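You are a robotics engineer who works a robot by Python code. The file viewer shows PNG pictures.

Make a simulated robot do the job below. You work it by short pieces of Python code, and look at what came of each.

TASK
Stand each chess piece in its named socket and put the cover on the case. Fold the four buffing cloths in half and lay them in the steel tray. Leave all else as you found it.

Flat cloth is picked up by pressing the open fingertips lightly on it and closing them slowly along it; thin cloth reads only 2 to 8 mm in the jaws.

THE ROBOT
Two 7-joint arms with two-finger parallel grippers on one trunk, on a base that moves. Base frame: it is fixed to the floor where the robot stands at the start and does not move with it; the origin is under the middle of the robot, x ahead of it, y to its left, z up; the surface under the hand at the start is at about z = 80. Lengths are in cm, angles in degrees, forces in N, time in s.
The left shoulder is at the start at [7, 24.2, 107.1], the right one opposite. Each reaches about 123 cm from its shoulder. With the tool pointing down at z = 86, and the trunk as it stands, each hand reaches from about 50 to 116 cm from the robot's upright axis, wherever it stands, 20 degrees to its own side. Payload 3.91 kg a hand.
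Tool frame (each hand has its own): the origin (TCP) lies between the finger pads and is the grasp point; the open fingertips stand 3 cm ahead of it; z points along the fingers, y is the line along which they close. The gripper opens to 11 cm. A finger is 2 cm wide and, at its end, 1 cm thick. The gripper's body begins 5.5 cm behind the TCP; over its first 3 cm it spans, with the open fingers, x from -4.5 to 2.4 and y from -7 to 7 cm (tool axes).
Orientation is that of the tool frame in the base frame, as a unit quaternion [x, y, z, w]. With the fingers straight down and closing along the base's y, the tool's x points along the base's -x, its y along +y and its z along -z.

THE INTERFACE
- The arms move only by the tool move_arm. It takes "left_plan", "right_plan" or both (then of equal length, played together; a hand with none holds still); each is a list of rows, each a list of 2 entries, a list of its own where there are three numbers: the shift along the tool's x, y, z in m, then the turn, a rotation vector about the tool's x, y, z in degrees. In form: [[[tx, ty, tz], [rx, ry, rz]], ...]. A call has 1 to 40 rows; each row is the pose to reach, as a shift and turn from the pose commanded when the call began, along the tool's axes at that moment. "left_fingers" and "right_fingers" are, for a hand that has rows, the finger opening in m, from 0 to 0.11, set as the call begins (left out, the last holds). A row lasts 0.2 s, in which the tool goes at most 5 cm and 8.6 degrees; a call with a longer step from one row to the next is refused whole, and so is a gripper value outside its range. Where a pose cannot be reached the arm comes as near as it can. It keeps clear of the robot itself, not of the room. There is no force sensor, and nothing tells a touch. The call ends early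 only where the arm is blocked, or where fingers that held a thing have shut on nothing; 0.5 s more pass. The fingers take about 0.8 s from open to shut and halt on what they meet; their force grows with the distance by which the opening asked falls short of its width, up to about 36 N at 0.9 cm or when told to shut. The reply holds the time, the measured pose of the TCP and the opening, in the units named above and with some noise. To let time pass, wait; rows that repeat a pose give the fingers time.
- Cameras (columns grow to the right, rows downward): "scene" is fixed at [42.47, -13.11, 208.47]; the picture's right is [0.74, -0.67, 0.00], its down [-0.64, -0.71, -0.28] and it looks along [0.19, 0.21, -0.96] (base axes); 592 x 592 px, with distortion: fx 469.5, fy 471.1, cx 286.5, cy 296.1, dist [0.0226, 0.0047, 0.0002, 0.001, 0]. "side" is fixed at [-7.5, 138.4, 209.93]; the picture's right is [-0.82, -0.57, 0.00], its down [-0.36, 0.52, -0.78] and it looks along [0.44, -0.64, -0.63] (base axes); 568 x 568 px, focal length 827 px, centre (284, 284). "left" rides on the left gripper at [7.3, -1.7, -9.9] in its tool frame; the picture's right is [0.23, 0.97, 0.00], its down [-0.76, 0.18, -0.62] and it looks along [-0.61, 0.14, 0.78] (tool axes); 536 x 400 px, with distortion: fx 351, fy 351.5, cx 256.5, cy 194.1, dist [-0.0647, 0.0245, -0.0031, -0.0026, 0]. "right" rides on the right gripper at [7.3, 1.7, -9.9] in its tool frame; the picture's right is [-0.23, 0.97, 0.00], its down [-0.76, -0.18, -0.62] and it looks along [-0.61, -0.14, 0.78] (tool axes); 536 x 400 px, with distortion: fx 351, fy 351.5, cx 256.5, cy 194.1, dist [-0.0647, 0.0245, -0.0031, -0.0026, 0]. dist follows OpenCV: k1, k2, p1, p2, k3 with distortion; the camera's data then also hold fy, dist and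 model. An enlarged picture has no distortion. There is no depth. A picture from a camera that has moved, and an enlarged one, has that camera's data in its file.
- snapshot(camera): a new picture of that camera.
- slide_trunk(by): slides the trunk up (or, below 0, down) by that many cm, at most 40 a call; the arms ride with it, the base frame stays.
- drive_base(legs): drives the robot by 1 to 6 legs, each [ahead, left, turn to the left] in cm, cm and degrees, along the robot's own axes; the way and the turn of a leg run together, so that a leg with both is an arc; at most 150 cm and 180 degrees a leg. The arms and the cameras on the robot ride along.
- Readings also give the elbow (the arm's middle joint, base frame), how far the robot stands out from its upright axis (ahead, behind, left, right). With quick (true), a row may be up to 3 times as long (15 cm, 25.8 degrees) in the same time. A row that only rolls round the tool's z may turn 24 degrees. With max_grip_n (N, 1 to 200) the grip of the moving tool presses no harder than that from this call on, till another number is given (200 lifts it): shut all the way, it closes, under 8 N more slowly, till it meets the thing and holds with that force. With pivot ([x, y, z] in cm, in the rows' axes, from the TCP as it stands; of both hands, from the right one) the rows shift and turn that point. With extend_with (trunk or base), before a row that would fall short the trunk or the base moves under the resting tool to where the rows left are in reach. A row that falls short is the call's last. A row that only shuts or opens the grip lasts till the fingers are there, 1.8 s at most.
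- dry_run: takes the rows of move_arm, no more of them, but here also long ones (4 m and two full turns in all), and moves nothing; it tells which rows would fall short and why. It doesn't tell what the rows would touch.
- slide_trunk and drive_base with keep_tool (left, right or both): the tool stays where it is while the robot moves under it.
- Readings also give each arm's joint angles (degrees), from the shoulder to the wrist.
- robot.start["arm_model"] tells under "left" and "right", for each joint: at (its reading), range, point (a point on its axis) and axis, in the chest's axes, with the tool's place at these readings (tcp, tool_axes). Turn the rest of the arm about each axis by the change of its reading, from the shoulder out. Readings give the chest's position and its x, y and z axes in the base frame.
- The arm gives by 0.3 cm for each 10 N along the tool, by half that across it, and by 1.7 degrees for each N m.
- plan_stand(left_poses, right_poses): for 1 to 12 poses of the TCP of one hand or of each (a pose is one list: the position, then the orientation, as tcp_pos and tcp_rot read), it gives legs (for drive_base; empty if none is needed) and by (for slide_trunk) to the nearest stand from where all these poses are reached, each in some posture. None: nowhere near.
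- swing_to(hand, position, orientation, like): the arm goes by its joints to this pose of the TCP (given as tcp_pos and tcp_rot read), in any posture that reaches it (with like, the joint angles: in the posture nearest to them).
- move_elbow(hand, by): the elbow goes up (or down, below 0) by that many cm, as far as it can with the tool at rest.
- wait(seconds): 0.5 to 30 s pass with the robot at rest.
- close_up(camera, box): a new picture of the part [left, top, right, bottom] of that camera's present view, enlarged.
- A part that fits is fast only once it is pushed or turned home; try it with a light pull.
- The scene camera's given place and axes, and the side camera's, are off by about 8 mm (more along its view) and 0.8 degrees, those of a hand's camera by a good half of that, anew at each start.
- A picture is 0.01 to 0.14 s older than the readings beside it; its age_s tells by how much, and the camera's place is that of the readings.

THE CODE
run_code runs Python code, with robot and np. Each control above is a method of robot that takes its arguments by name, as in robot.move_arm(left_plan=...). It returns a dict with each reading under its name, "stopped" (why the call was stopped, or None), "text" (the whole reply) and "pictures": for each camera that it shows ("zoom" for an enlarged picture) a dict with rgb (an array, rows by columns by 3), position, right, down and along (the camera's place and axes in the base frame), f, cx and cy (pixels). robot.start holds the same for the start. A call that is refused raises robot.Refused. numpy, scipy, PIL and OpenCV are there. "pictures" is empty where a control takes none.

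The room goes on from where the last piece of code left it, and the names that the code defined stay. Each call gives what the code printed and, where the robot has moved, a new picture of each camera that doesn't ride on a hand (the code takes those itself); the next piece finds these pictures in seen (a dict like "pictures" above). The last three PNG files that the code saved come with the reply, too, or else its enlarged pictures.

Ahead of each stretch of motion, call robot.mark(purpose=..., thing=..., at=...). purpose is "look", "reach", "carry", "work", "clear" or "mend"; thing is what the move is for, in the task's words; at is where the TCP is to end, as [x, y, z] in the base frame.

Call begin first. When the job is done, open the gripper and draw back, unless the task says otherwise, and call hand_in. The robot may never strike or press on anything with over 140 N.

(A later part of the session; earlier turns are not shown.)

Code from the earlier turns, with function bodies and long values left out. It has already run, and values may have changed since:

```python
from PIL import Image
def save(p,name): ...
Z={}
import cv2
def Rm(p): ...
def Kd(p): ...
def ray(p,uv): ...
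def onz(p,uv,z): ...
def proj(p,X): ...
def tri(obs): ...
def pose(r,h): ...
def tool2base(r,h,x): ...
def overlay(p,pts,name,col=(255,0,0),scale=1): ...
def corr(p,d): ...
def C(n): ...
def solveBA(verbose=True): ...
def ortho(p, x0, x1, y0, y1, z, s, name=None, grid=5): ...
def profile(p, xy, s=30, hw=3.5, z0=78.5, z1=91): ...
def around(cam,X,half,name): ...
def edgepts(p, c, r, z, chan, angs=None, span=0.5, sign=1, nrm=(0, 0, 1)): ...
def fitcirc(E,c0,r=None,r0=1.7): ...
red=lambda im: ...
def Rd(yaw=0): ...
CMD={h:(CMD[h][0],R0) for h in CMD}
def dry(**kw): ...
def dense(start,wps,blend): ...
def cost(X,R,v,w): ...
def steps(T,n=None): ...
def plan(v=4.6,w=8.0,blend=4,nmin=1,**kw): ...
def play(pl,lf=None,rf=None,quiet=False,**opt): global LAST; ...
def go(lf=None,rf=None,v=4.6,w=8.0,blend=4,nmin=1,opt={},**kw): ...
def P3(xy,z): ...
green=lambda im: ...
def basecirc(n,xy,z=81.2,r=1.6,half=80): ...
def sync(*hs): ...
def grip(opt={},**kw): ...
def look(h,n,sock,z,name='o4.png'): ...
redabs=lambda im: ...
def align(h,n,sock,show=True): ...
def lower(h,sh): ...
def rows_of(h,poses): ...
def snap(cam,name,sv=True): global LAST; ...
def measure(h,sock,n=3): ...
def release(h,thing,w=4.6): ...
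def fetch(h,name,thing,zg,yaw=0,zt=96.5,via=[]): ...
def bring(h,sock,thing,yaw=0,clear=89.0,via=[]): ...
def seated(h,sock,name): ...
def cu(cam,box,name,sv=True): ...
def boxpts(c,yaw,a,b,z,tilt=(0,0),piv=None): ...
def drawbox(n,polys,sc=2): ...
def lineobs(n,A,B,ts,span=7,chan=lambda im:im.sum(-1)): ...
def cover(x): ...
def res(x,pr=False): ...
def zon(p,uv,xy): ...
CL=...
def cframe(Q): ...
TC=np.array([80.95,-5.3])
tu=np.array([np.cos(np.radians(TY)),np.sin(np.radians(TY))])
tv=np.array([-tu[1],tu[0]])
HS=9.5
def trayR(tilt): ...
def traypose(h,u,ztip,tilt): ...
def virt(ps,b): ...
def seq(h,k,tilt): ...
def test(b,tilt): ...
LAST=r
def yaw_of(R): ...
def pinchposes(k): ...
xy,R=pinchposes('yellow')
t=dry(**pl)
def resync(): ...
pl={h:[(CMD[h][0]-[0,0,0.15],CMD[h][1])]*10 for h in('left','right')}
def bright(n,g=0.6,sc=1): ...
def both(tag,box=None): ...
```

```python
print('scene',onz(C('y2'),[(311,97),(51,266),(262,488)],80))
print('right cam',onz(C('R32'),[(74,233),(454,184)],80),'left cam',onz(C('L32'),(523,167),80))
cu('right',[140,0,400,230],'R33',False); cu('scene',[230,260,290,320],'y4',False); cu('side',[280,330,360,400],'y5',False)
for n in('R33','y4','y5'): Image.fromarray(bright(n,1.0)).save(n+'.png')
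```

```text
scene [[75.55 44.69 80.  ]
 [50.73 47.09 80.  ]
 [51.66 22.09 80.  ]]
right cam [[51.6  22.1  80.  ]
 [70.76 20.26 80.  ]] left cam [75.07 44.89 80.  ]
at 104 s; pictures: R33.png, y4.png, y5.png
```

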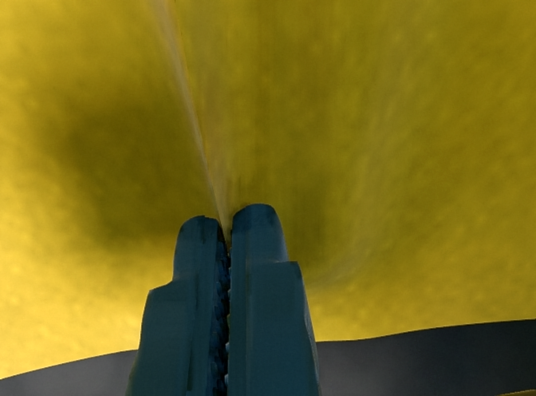

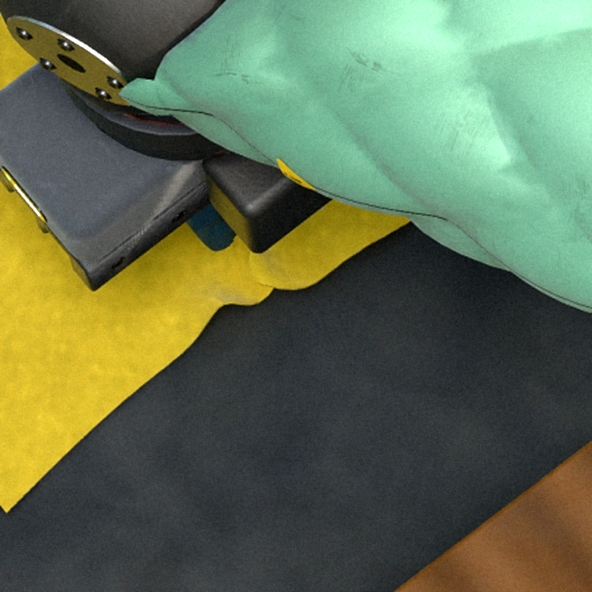

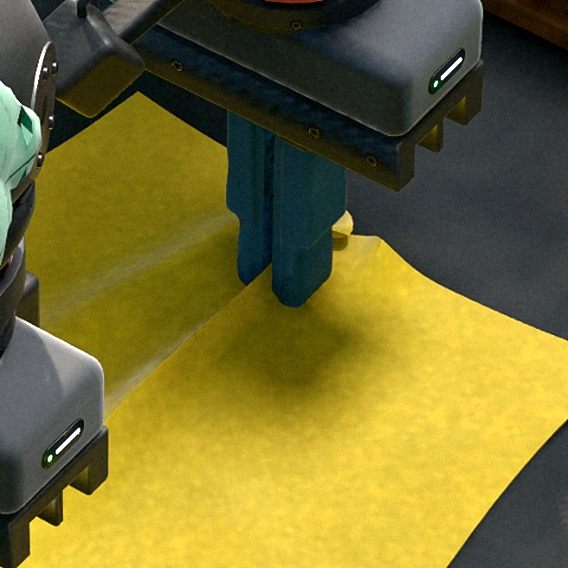

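```python
robot.mark(purpose="mend",thing="yellow buffing cloth (left pinch missed)",at=[62.9,42.9,82.9])
R=CMD['left'][1]
play({'left':[(np.array([63.05,43.8,84.2]),R),(np.array([62.95,43.2,84.8]),R),(np.array([62.9,42.9,84.8]),R)],
      'right':[(CMD['right'][0]+[0,0,dz],R) for dz in(0.8,1.8,2.3)]},6.0,None)
both('34'); cu('scene',[160,180,320,340],'y2'); cu('side',[230,310,390,470],'y3')
```

```text
left at [62.87 43.07 84.78] err [-0.03  0.17 -0.02] rot err [-0.41 -0.24 -0.23] open 6.03 elbow [39.7, 86.5, 115.1] t 105.6
right at [62.18 25.1  85.28] err [0.05 0.14 0.  ] rot err [ 0.08 -0.08 -0.07] open 0.21 elbow [73.5, -22.4, 116.0] t 105.6
at 106 s; pictures: scene, side, hands.png, y2.png, y3.png
```

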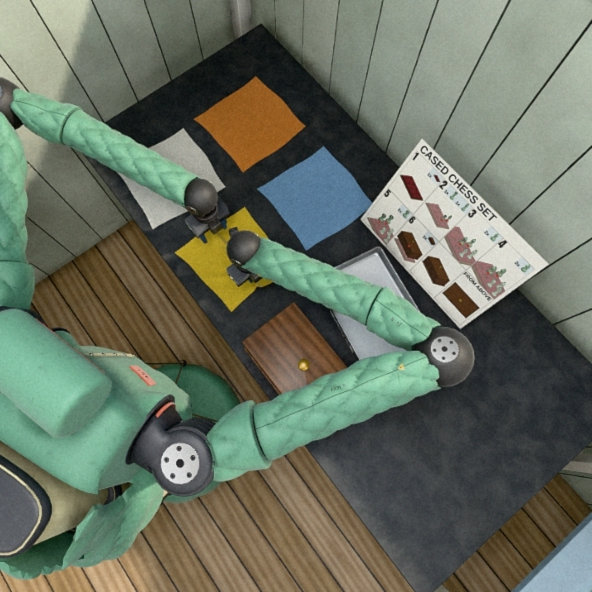

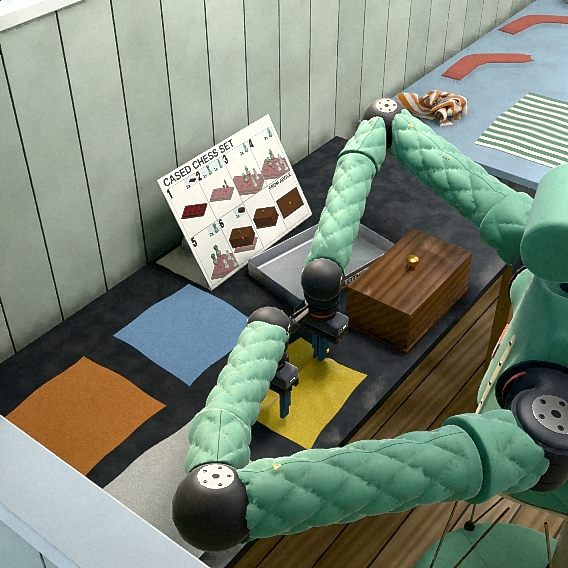

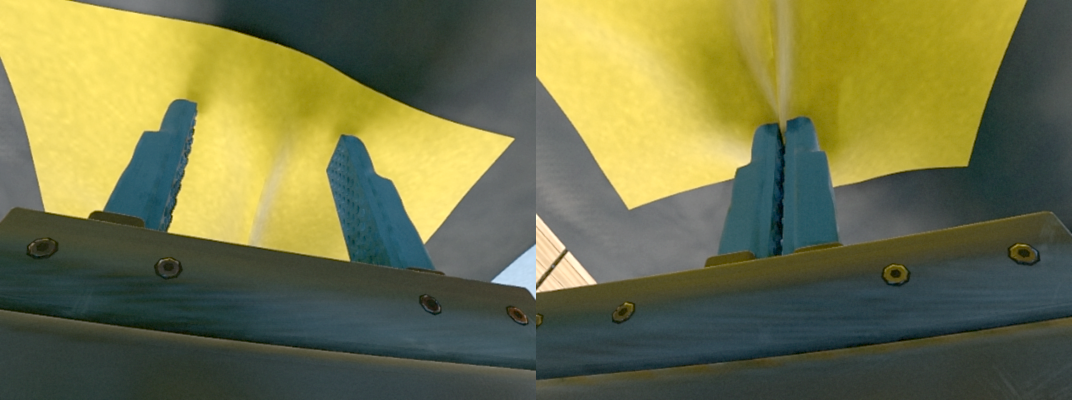

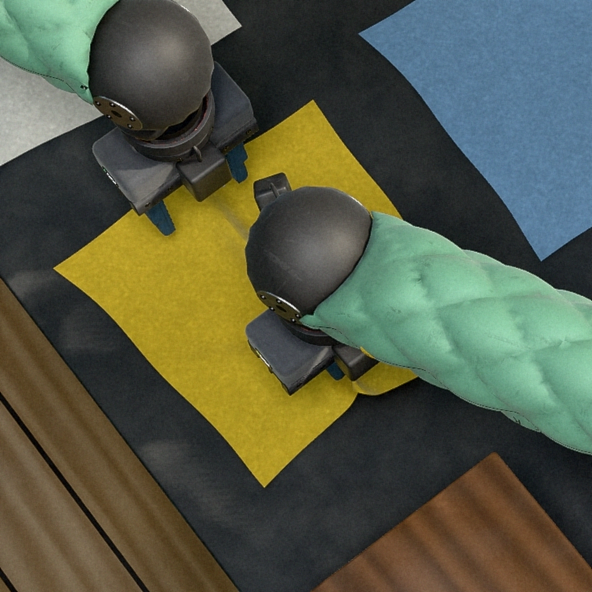

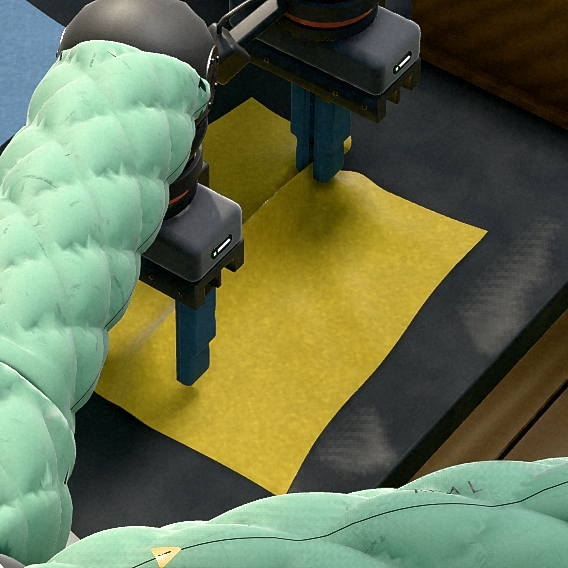

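```python
print('scene',onz(C('y2'),[(314,100),(54,268),(265,487)],80))
print('right cam',onz(C('R34'),[(93,209),(432,166)],80),'left cam',onz(C('L34'),(514,138),80),'ridge',onz(C('L34'),[(288,125),(258,240)],80.6))
R=CMD['left'][1]
play({'left':[(np.array([62.95,42.7,z]),R) for z in(83.8,83.2,82.95,82.9)]})
if LAST['stopped']: 
    p=pose(LAST,'left')[0]; CMD['left']=(p,R); tgt=p-[0,0,0.22]
else: tgt=CMD['left'][0]
play({'left':[(tgt,R)]*7},0,None,max_grip_n=25)
both('35'); cu('scene',[160,180,320,340],'y2'); cu('side',[230,310,390,470],'y3')
```

```text
scene [[75.55 44.32 80.  ]
 [50.8  46.8  80.  ]
 [51.88 22.   80.  ]]
right cam [[51.8  22.02 80.  ]
 [70.59 19.97 80.  ]] left cam [75.04 44.56 80.  ] ridge [[63.65 43.4  80.6 ]
 [63.71 35.85 80.6 ]]
left at [62.87 42.86 83.12] err [-0.08  0.16  0.22] rot err [-0.33 -0.16 -0.4 ] open 6.01 elbow [40.2, 86.2, 114.5] t 106.5
left at [62.9  42.81 83.11] err [-0.05  0.11  0.21] rot err [ 0.08 -0.08 -0.4 ] open 0.96 elbow [40.4, 86.1, 114.5] t 110.1
at 110 s; pictures: scene, side, hands.png, y2.png, y3.png
```

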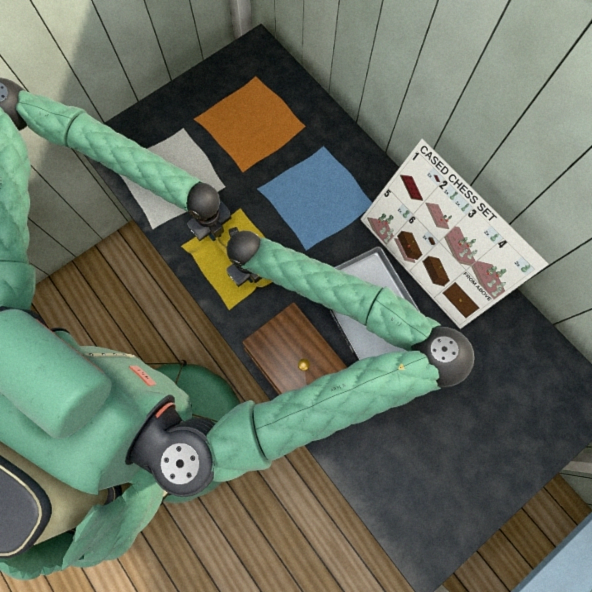

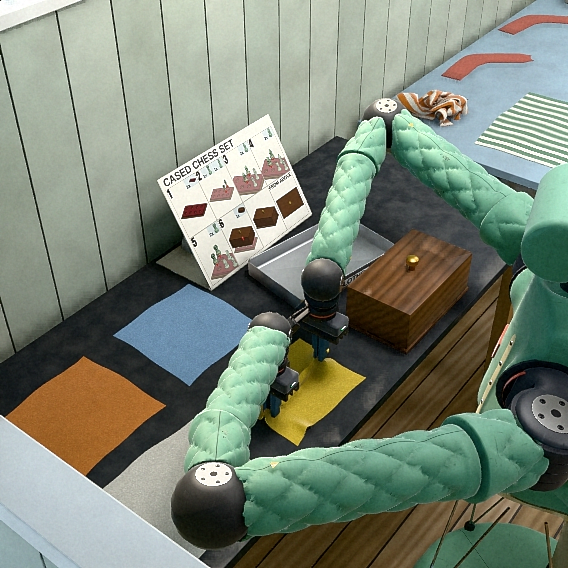

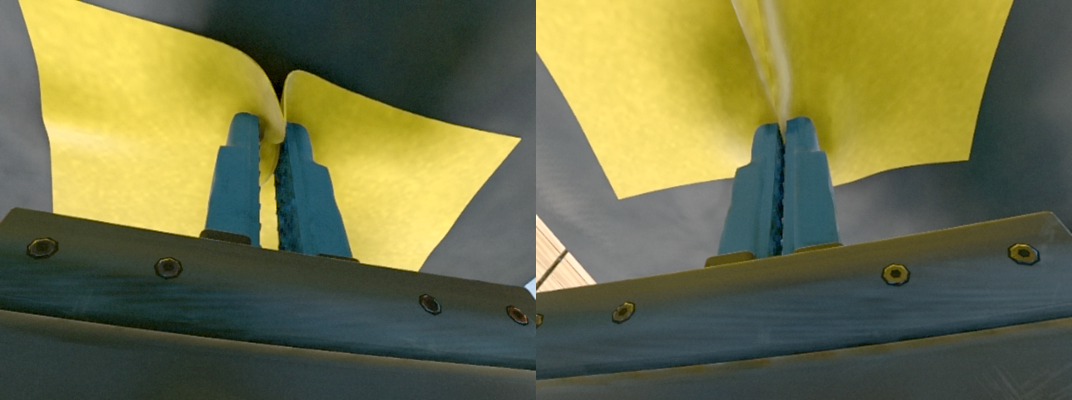

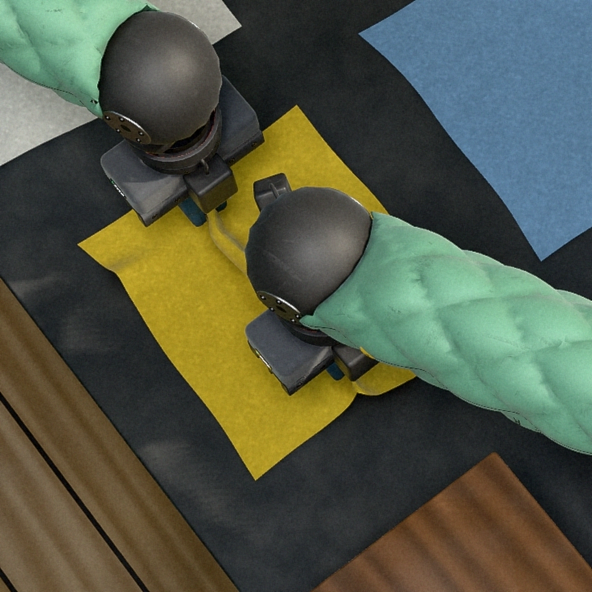

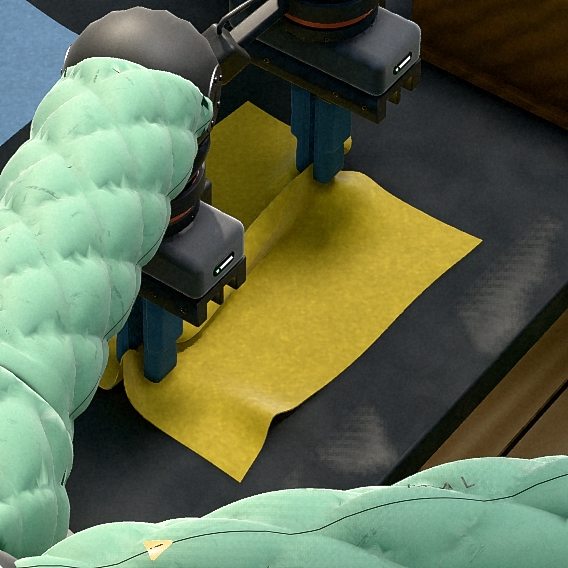

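```python
grip(left=0,opt=dict(max_grip_n=200))
both('36',[170,40,350,200])
```

```text
left at [62.88 42.8  83.11] err [-0.07  0.1   0.21] rot err [ 0.08 -0.08 -0.4 ] open 0.78 elbow [40.4, 86.1, 114.5] t 110.6
at 111 s; pictures: scene, side, hands.png
```

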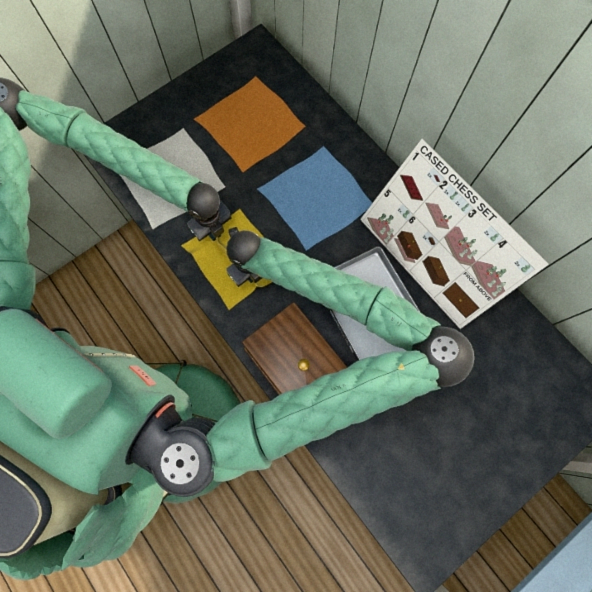

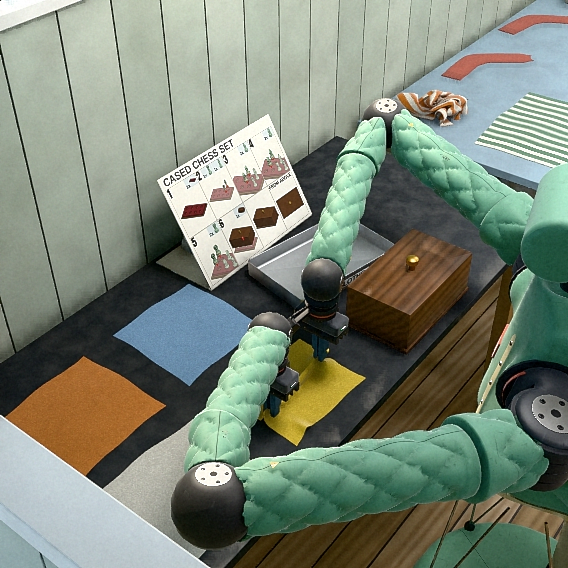

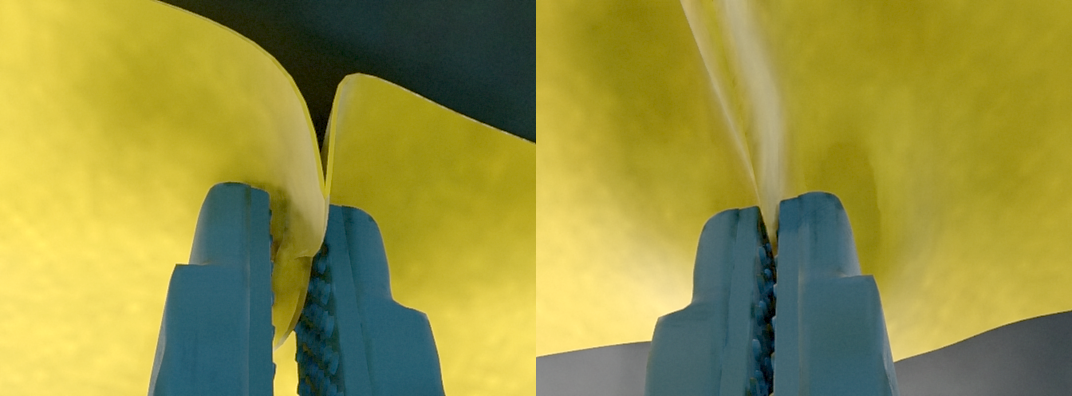

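```python
robot.mark(purpose="work",thing="yellow buffing cloth: fold by lifting its centre line",at=[66,24,99])
R=CMD['left'][1]
go(left=[(np.array([62.9,42.85,90]),R),(np.array([63.5,42.85,99.5]),R)],right=[(np.array([62.18,24.9,90.5]),R),(np.array([62.8,24.7,99.5]),R)],v=3)
both('37'); cu('scene',[160,160,320,320],'y2'); cu('side',[220,250,380,410],'y3')
```

```text
left at [63.42 42.98 99.53] err [-0.08  0.13  0.03] rot err [-0.09 -0.24 -0.32] open 0.73 elbow [37.5, 86.0, 122.5] t 112.5
right at [62.82 24.88 99.52] err [0.02 0.18 0.02] rot err [ 0.    0.16 -0.07] open 0.21 elbow [70.8, -24.5, 123.1] t 112.5
at 114 s; pictures: scene, side, hands.png, y2.png, y3.png
```

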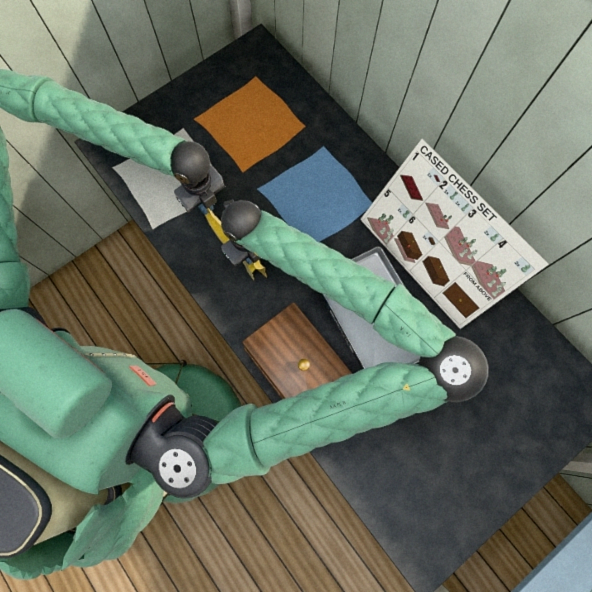

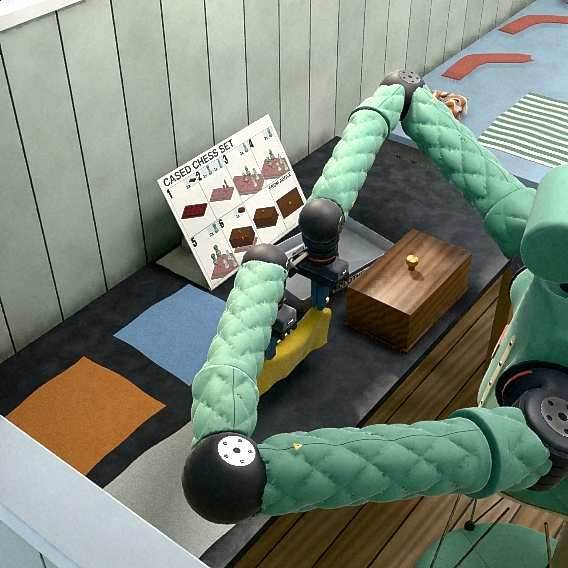

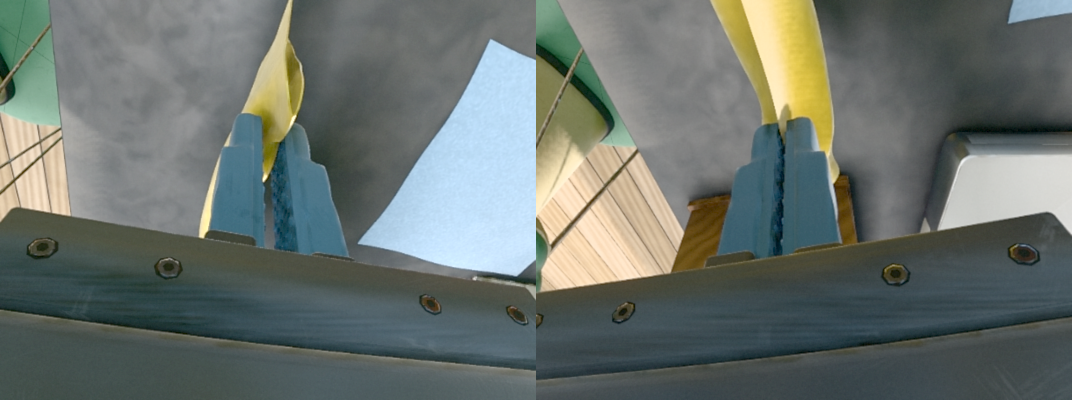

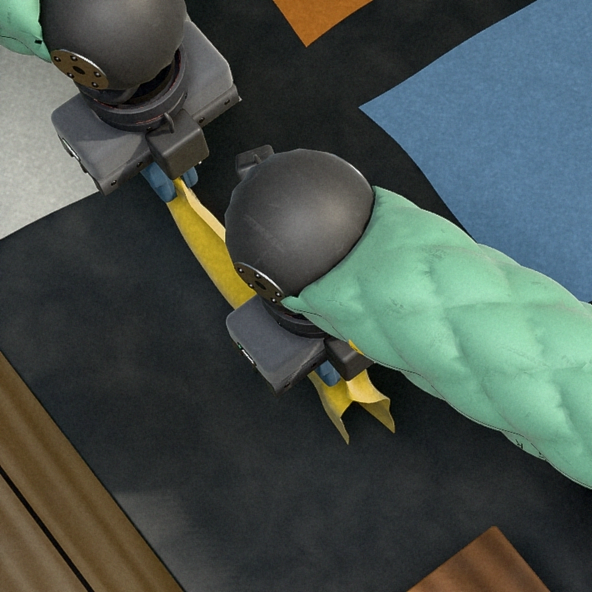

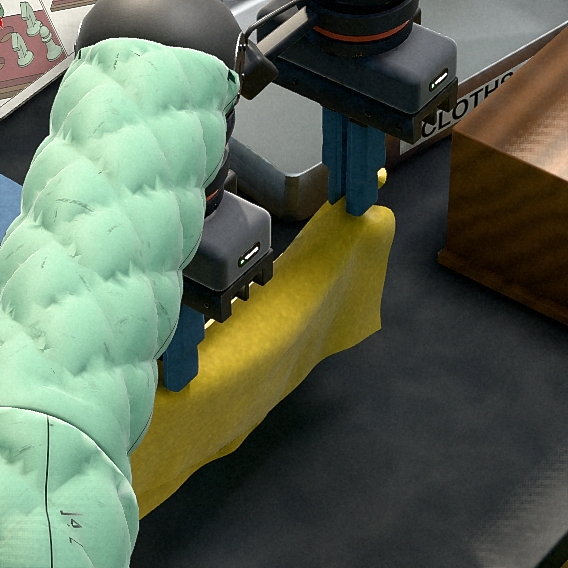

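```python
print(tri([(C('y2'),(349,444)),(C('y3'),(381,329))]))
cu('left',[170,0,370,200],'L38',False);cu('right',[150,0,350,200],'R38',False);Image.fromarray(np.hstack([bright('L38'),bright('R38')])).save('hands.png')
cu('scene',[225,235,285,295],'y4')
for z in(82,83,84,85,86,87): print(z,onz(C('y2'),(394,432),z), proj(C('R37'),onz(C('y2'),(394,432),z)))
```

```text
(array([61.73, 23.19, 85.46]), array([0.1, 0.1]))
82 [65.58 22.71 82.  ] [295.98  62.06]
83 [65.39 22.42 83.  ] [295.51  70.69]
84 [65.21 22.14 84.  ] [295.02  79.73]
85 [65.03 21.85 85.  ] [294.5   89.21]
86 [64.84 21.57 86.  ] [293.94  99.17]
87 [64.66 21.29 87.  ] [293.35 109.64]
at 114 s; pictures: hands.png, y4.png
```

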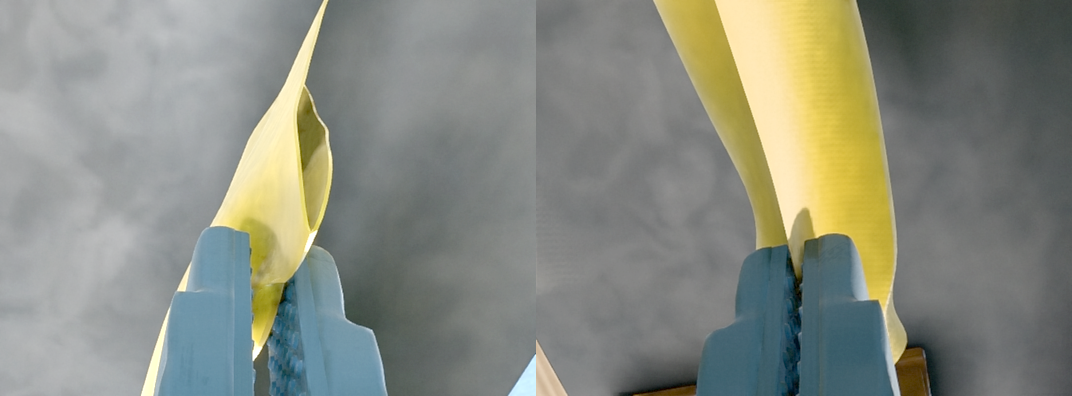

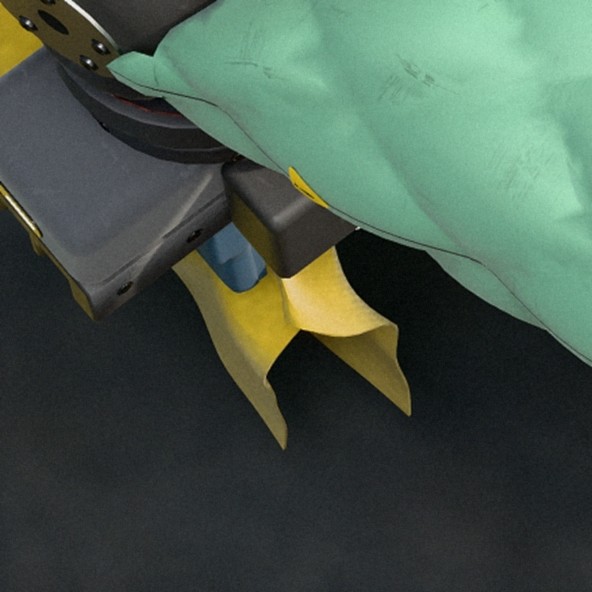

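```python
def traypose(h,u,ztip,tilt,hs=9.1,dv=0):
    R=trayR(tilt); tip=np.r_[TC+u*tu+((hs if h=='left' else -hs)+dv)*tv,ztip]; return tip-R.apply([0,0,3]),R
def pairpose(h,c,z,th,hs):
    v=np.array([-np.sin(np.radians(th)),np.cos(np.radians(th))]); return P3(np.array(c)+(hs if h=='left' else -hs)*v,z),Rd(th-90)
HH=('left','right')
robot.mark(purpose="carry",thing="yellow buffing cloth",at=list(map(float,traypose('right',5.3,81.6,25)[0])))
hs=9.1
pl=plan(**{h:[pairpose(h,(76,24),101.8,-8,hs),traypose(h,-6.5,98.6,0,hs),traypose(h,-8.0,93.6,4,hs)] for h in HH},v=3.6,blend=[8,3])
t=dry(**pl); print(t,len(pl['left']))
for p,_ in pl['right']: print(p,end=' ')
if t.startswith('every'):
    play(pl); both('39'); cu('scene',[290,235,455,400],'y2'); cu('side',[240,170,400,330],'y3')
```

```text
every row is in reach 15
[64.09 23.65 99.75] [ 66.66  21.56 100.24] [ 69.23  19.46 100.74] [ 71.48  17.02 101.18] [ 73.11  14.12 101.51] [ 73.96  10.89 101.69] [ 74.08   7.54 101.74] [ 73.8    4.2  101.72] [ 73.51   0.86 101.7 ] [ 73.22  -2.48 101.67] [ 72.93  -5.82 101.65] [ 72.64  -9.17 101.62] [ 72.09 -12.07 100.45] [ 71.43 -12.21  97.89] [ 71.11 -12.13  96.59] left at [75.49  5.65 96.7 ] err [-0.23  0.17  0.11] rot err [-0.22 -0.21 -0.09] open 0.75 elbow [59.7, 52.9, 122.0] t 118.5
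right at [ 71.27 -11.88  96.61] err [0.16 0.25 0.02] rot err [-0.08  0.18  0.23] open 0.21 elbow [44.5, -53.2, 108.2] t 118.5
at 119 s; pictures: scene, side, hands.png, y2.png, y3.png
```

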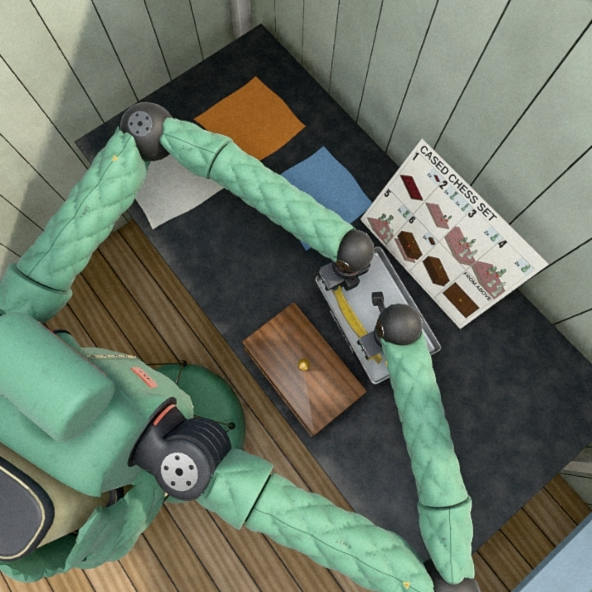

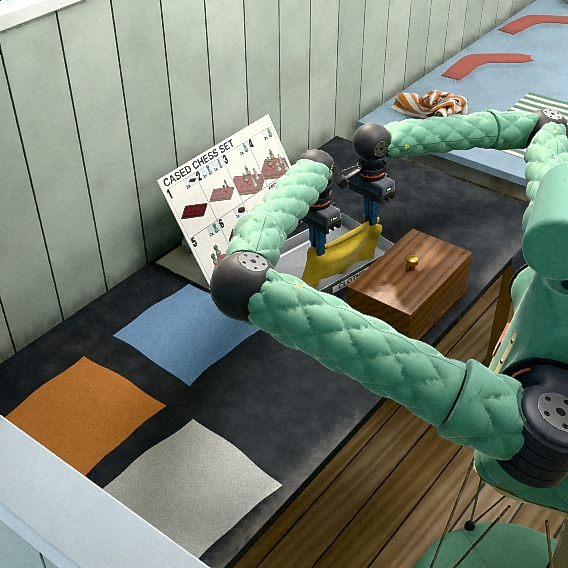

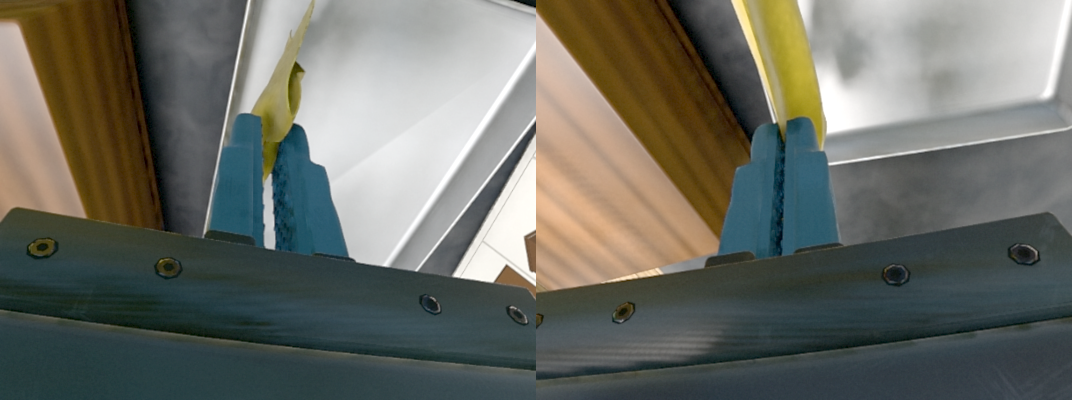

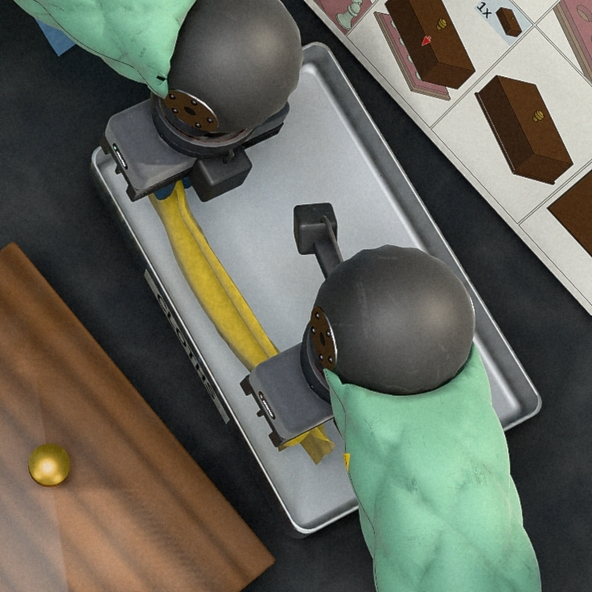

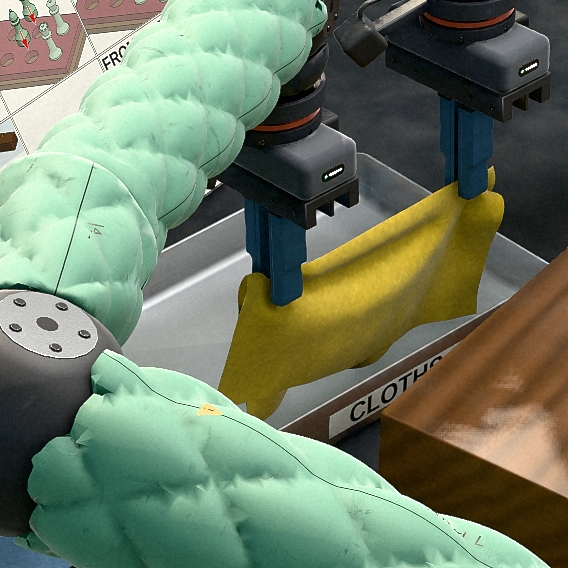

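```python
def stroke(hs,dz=0,u1=5.3,tilt=25):
    return plan(**{h:[traypose(h,-4.8,91.2+dz,10,hs),traypose(h,-1.8,88.9+dz,16,hs),traypose(h,1.7,85.4+dz,21,hs),traypose(h,u1,81.6+dz,tilt,hs)] for h in HH},v=1.7,blend=2)
pl=stroke(9.15); t=dry(**pl); print(t,len(pl['left']))
if t.startswith('every'):
    play(pl); both('40'); cu('scene',[290,235,455,400],'y2'); cu('side',[240,170,400,330],'y3')
```

```text
every row is in reach 13
left at [89.38  1.9  84.53] err [-0.24  0.02  0.21] rot err [-0.24 -0.35 -0.07] open 0.78 elbow [62.4, 36.9, 109.4] t 123.0
right at [ 85.06 -15.61  84.34] err [0.08 0.21 0.02] rot err [-0.16  0.14  0.01] open 0.21 elbow [53.3, -48.5, 109.6] t 123.0
at 123 s; pictures: scene, side, hands.png, y2.png, y3.png
```

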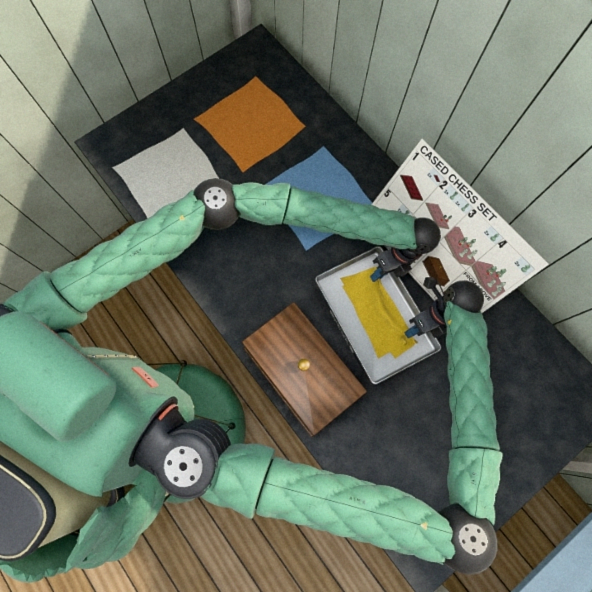

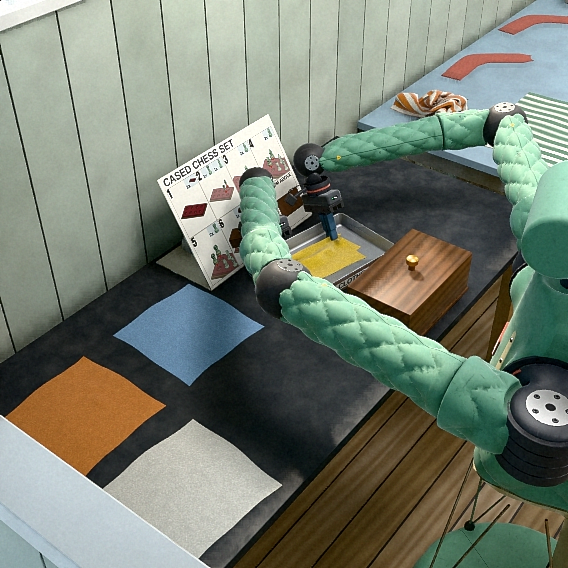

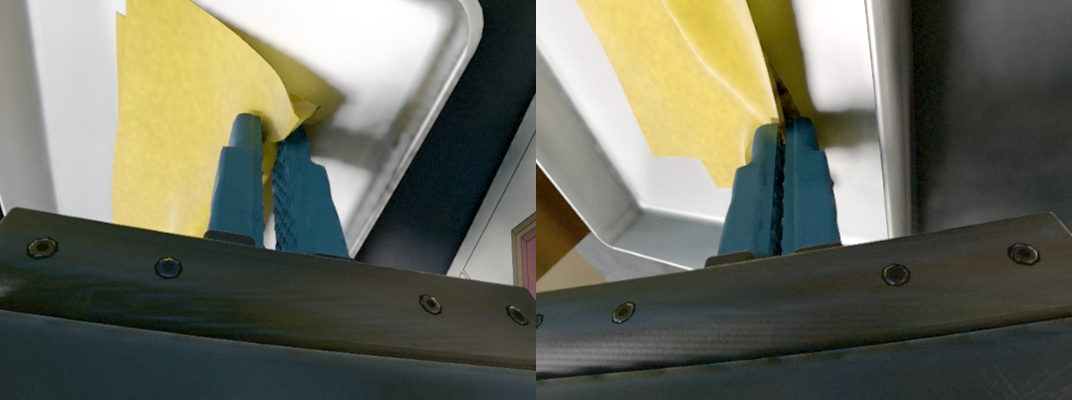

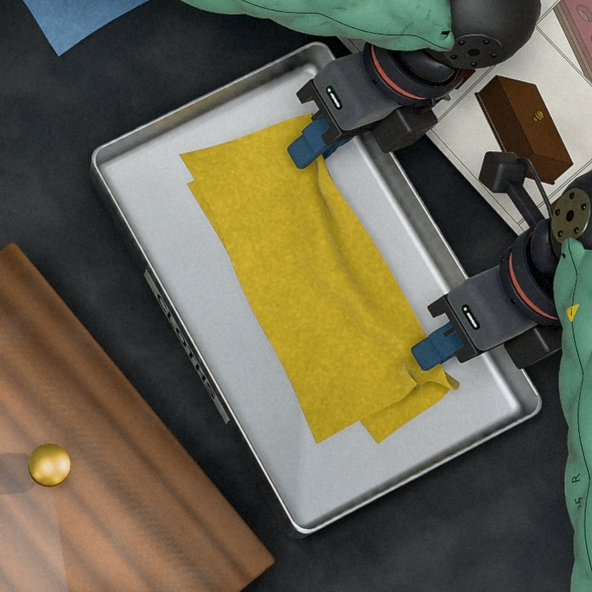

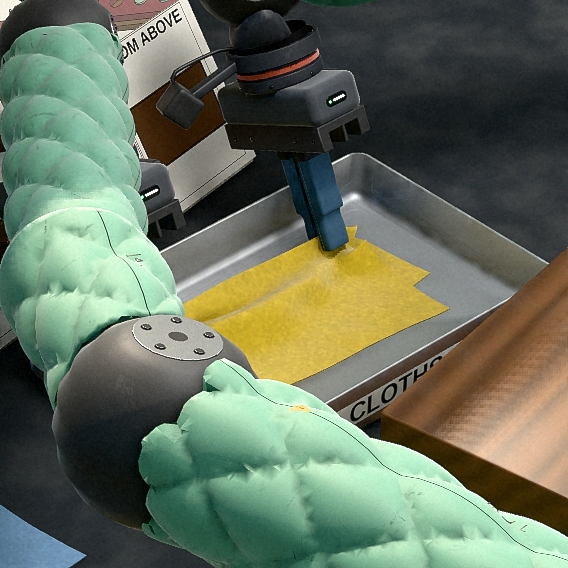

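```python
def trayview(name,z=80.4,s=28,cam='scene',out='tv.png',pic=None):
    if pic is None:
        cu('scene',[305,240,450,385],name,False)
    p=C(name); us=np.arange(12,-12,-1/s); vs=np.arange(18,-18,-1/s)
    U,V=np.meshgrid(us,vs,indexing='ij'); G=np.c_[TC+U.reshape(-1,1)*tu+V.reshape(-1,1)*tv,np.full(U.size,z)]
    uv=proj(p,G).reshape(*U.shape,2).astype(np.float32); im=cv2.remap(p['rgb'],uv[...,0],uv[...,1],cv2.INTER_CUBIC); ov=im.copy()
    for u in range(-10,12,2): cv2.line(ov,(0,int((12-u)*s)),(im.shape[1],int((12-u)*s)),(255,0,0),1)
    for v in range(-16,18,2): cv2.line(ov,(int((18-v)*s),0),(int((18-v)*s),im.shape[0]),(255,0,0),1)
    im=cv2.addWeighted(ov,.15,im,.85,0)
    for u in range(-10,12,2): cv2.putText(im,str(u),(2,int((12-u)*s)),0,.4,(0,255,255),1)
    for v in range(-16,18,2): cv2.putText(im,str(v),(int((18-v)*s),12),0,.4,(0,255,255),1)
    Image.fromarray(im).save(out)
trayview('tv1')
cu('scene',[370,315,430,375],'y4'); cu('side',[305,215,385,285],'y5')
```

```text
at 123 s; pictures: tv.png, y4.png, y5.png
```

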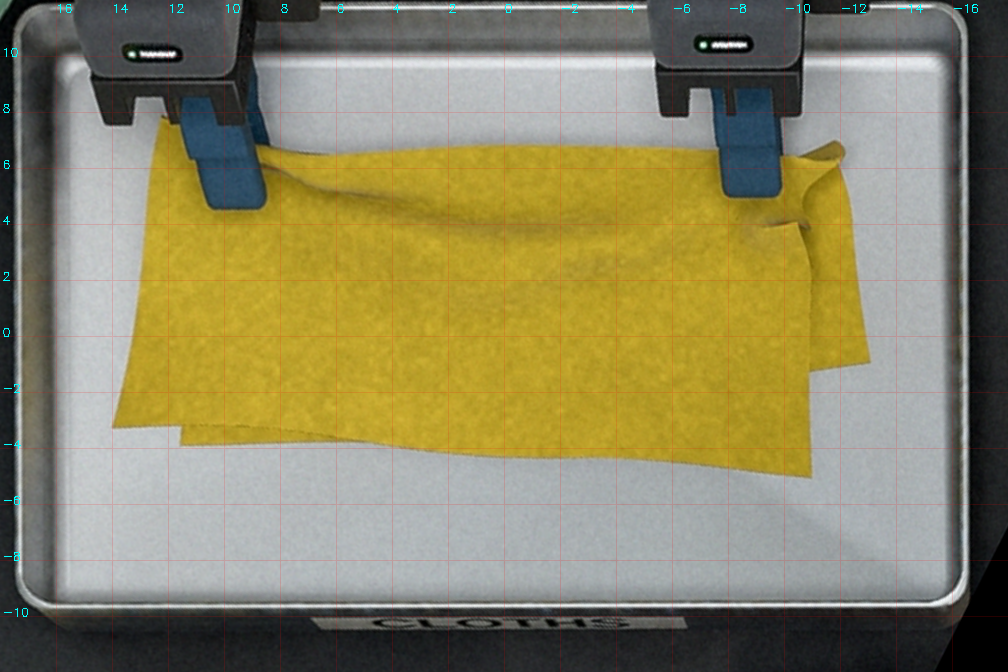

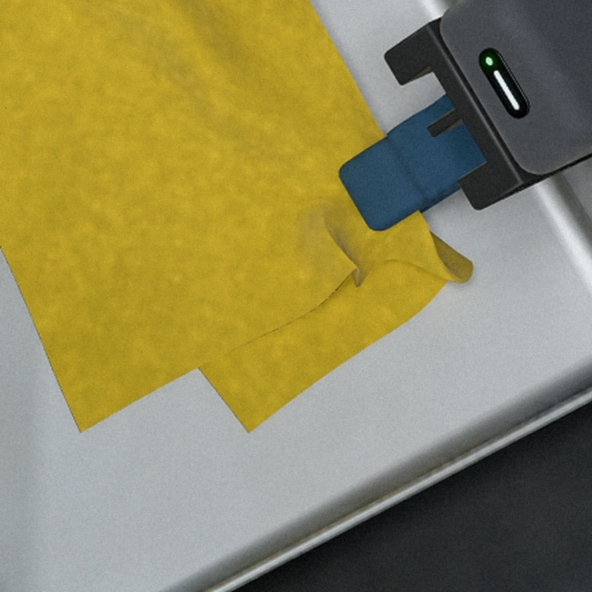

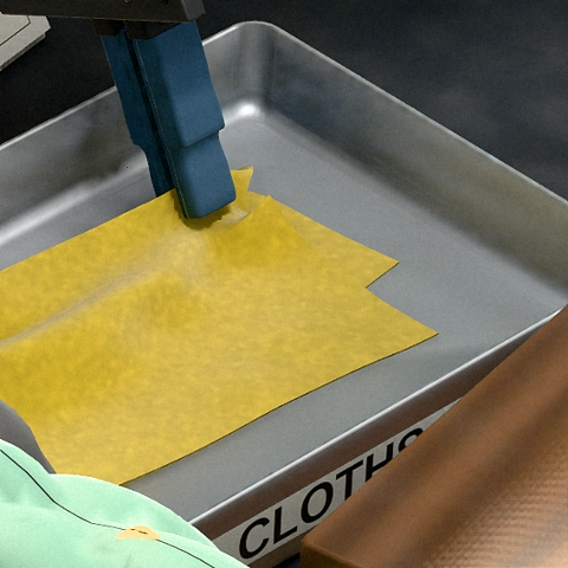

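```python
robot.mark(purpose="mend",thing="yellow buffing cloth (layers skewed)",at=list(map(float,traypose('right',-8.6,92.2,6)[0])))
hs=9.3
pl=plan(**{h:[traypose(h,0,89.5,15,hs),traypose(h,-5,93.2,8,hs),traypose(h,-8.6,92.2,6,hs)] for h in HH},v=2.6,blend=3)
play(pl); both('41'); cu('scene',[290,235,455,400],'y2'); cu('side',[270,190,400,320],'y3')
```

```text
left at [74.98  5.83 95.39] err [-0.31  0.03  0.21] rot err [-0.38 -0.15  0.16] open 0.75 elbow [59.9, 52.8, 121.4] t 125.2
right at [ 70.64 -12.07  95.31] err [0.07 0.12 0.13] rot err [ 0.13 -0.05  0.13] open 0.21 elbow [44.0, -53.4, 107.8] t 125.2
at 126 s; pictures: scene, side, hands.png, y2.png, y3.png
```

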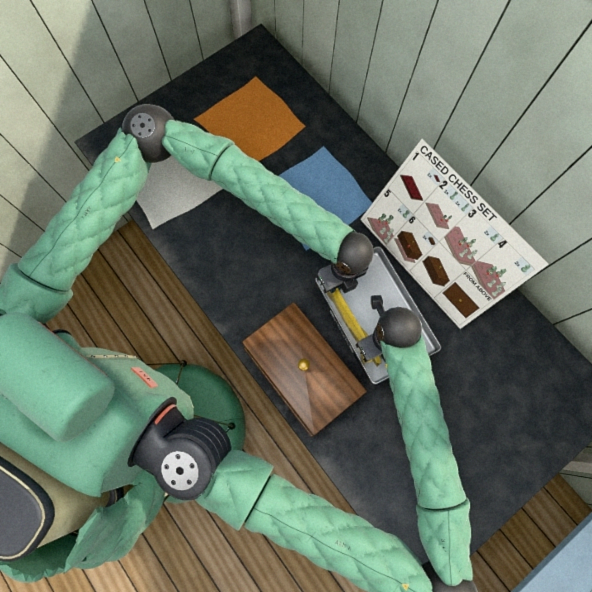

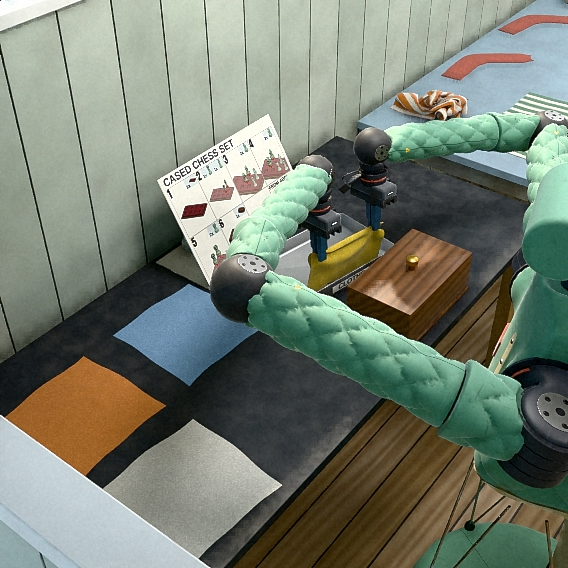

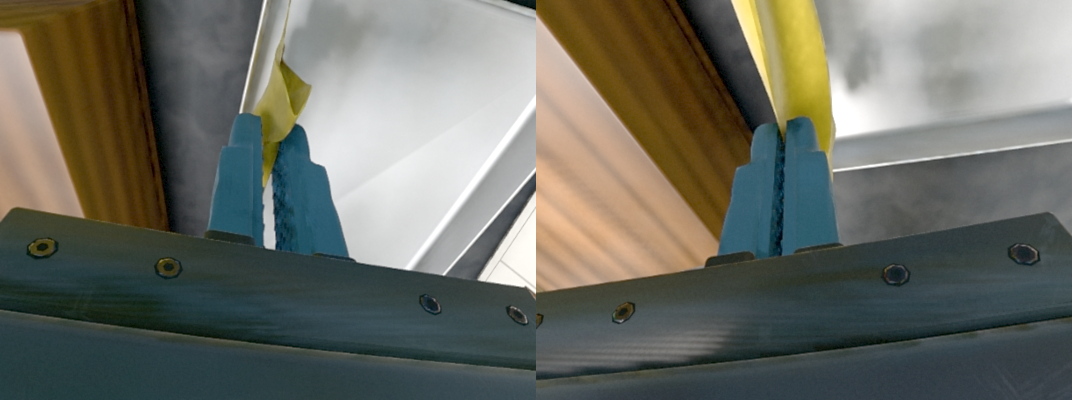

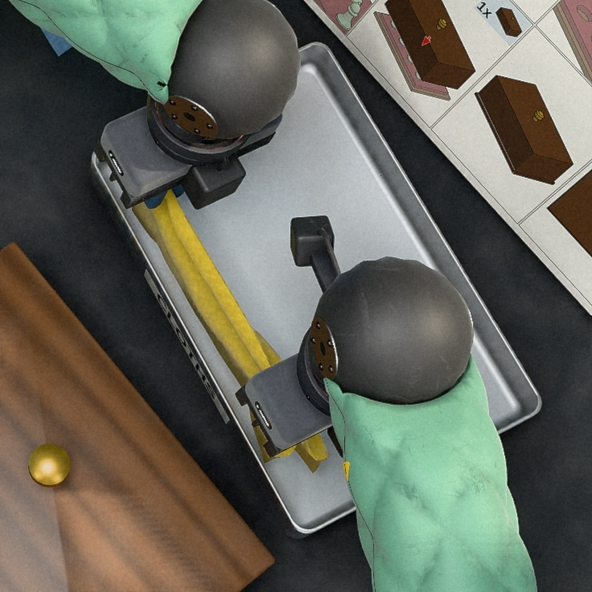

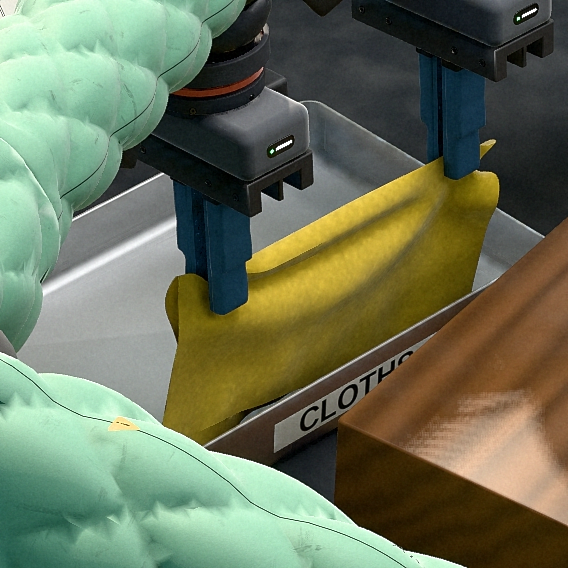

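```python
def stroke(hs,dz=0,u1=5.0,tilt=25):
    return plan(**{h:[traypose(h,-8.0,90.8+dz,8,hs),traypose(h,-5.5,88.7+dz,12,hs),traypose(h,-0.3,83.6+dz,20,hs),traypose(h,1.8,81.8+dz,23,hs),traypose(h,u1,81.6+dz,tilt,hs)] for h in HH},v=1.6,blend=1.5)
pl=stroke(9.3); t=dry(**pl); print(t,len(pl['left']))
if t.startswith('every'):
    play(pl); both('42'); trayview('tv2'); cu('side',[270,190,400,320],'y3')
```

```text
every row is in reach 14
left at [89.1   2.12 84.52] err [-0.27  0.01  0.2 ] rot err [-0.18 -0.02  0.  ] open 0.78 elbow [62.4, 37.2, 109.7] t 129.1
right at [ 84.72 -15.67  84.39] err [0.07 0.22 0.07] rot err [-0.01 -0.28 -0.21] open 0.21 elbow [52.9, -48.8, 109.3] t 129.1
at 129 s; pictures: scene, side, hands.png, tv.png, y3.png
```

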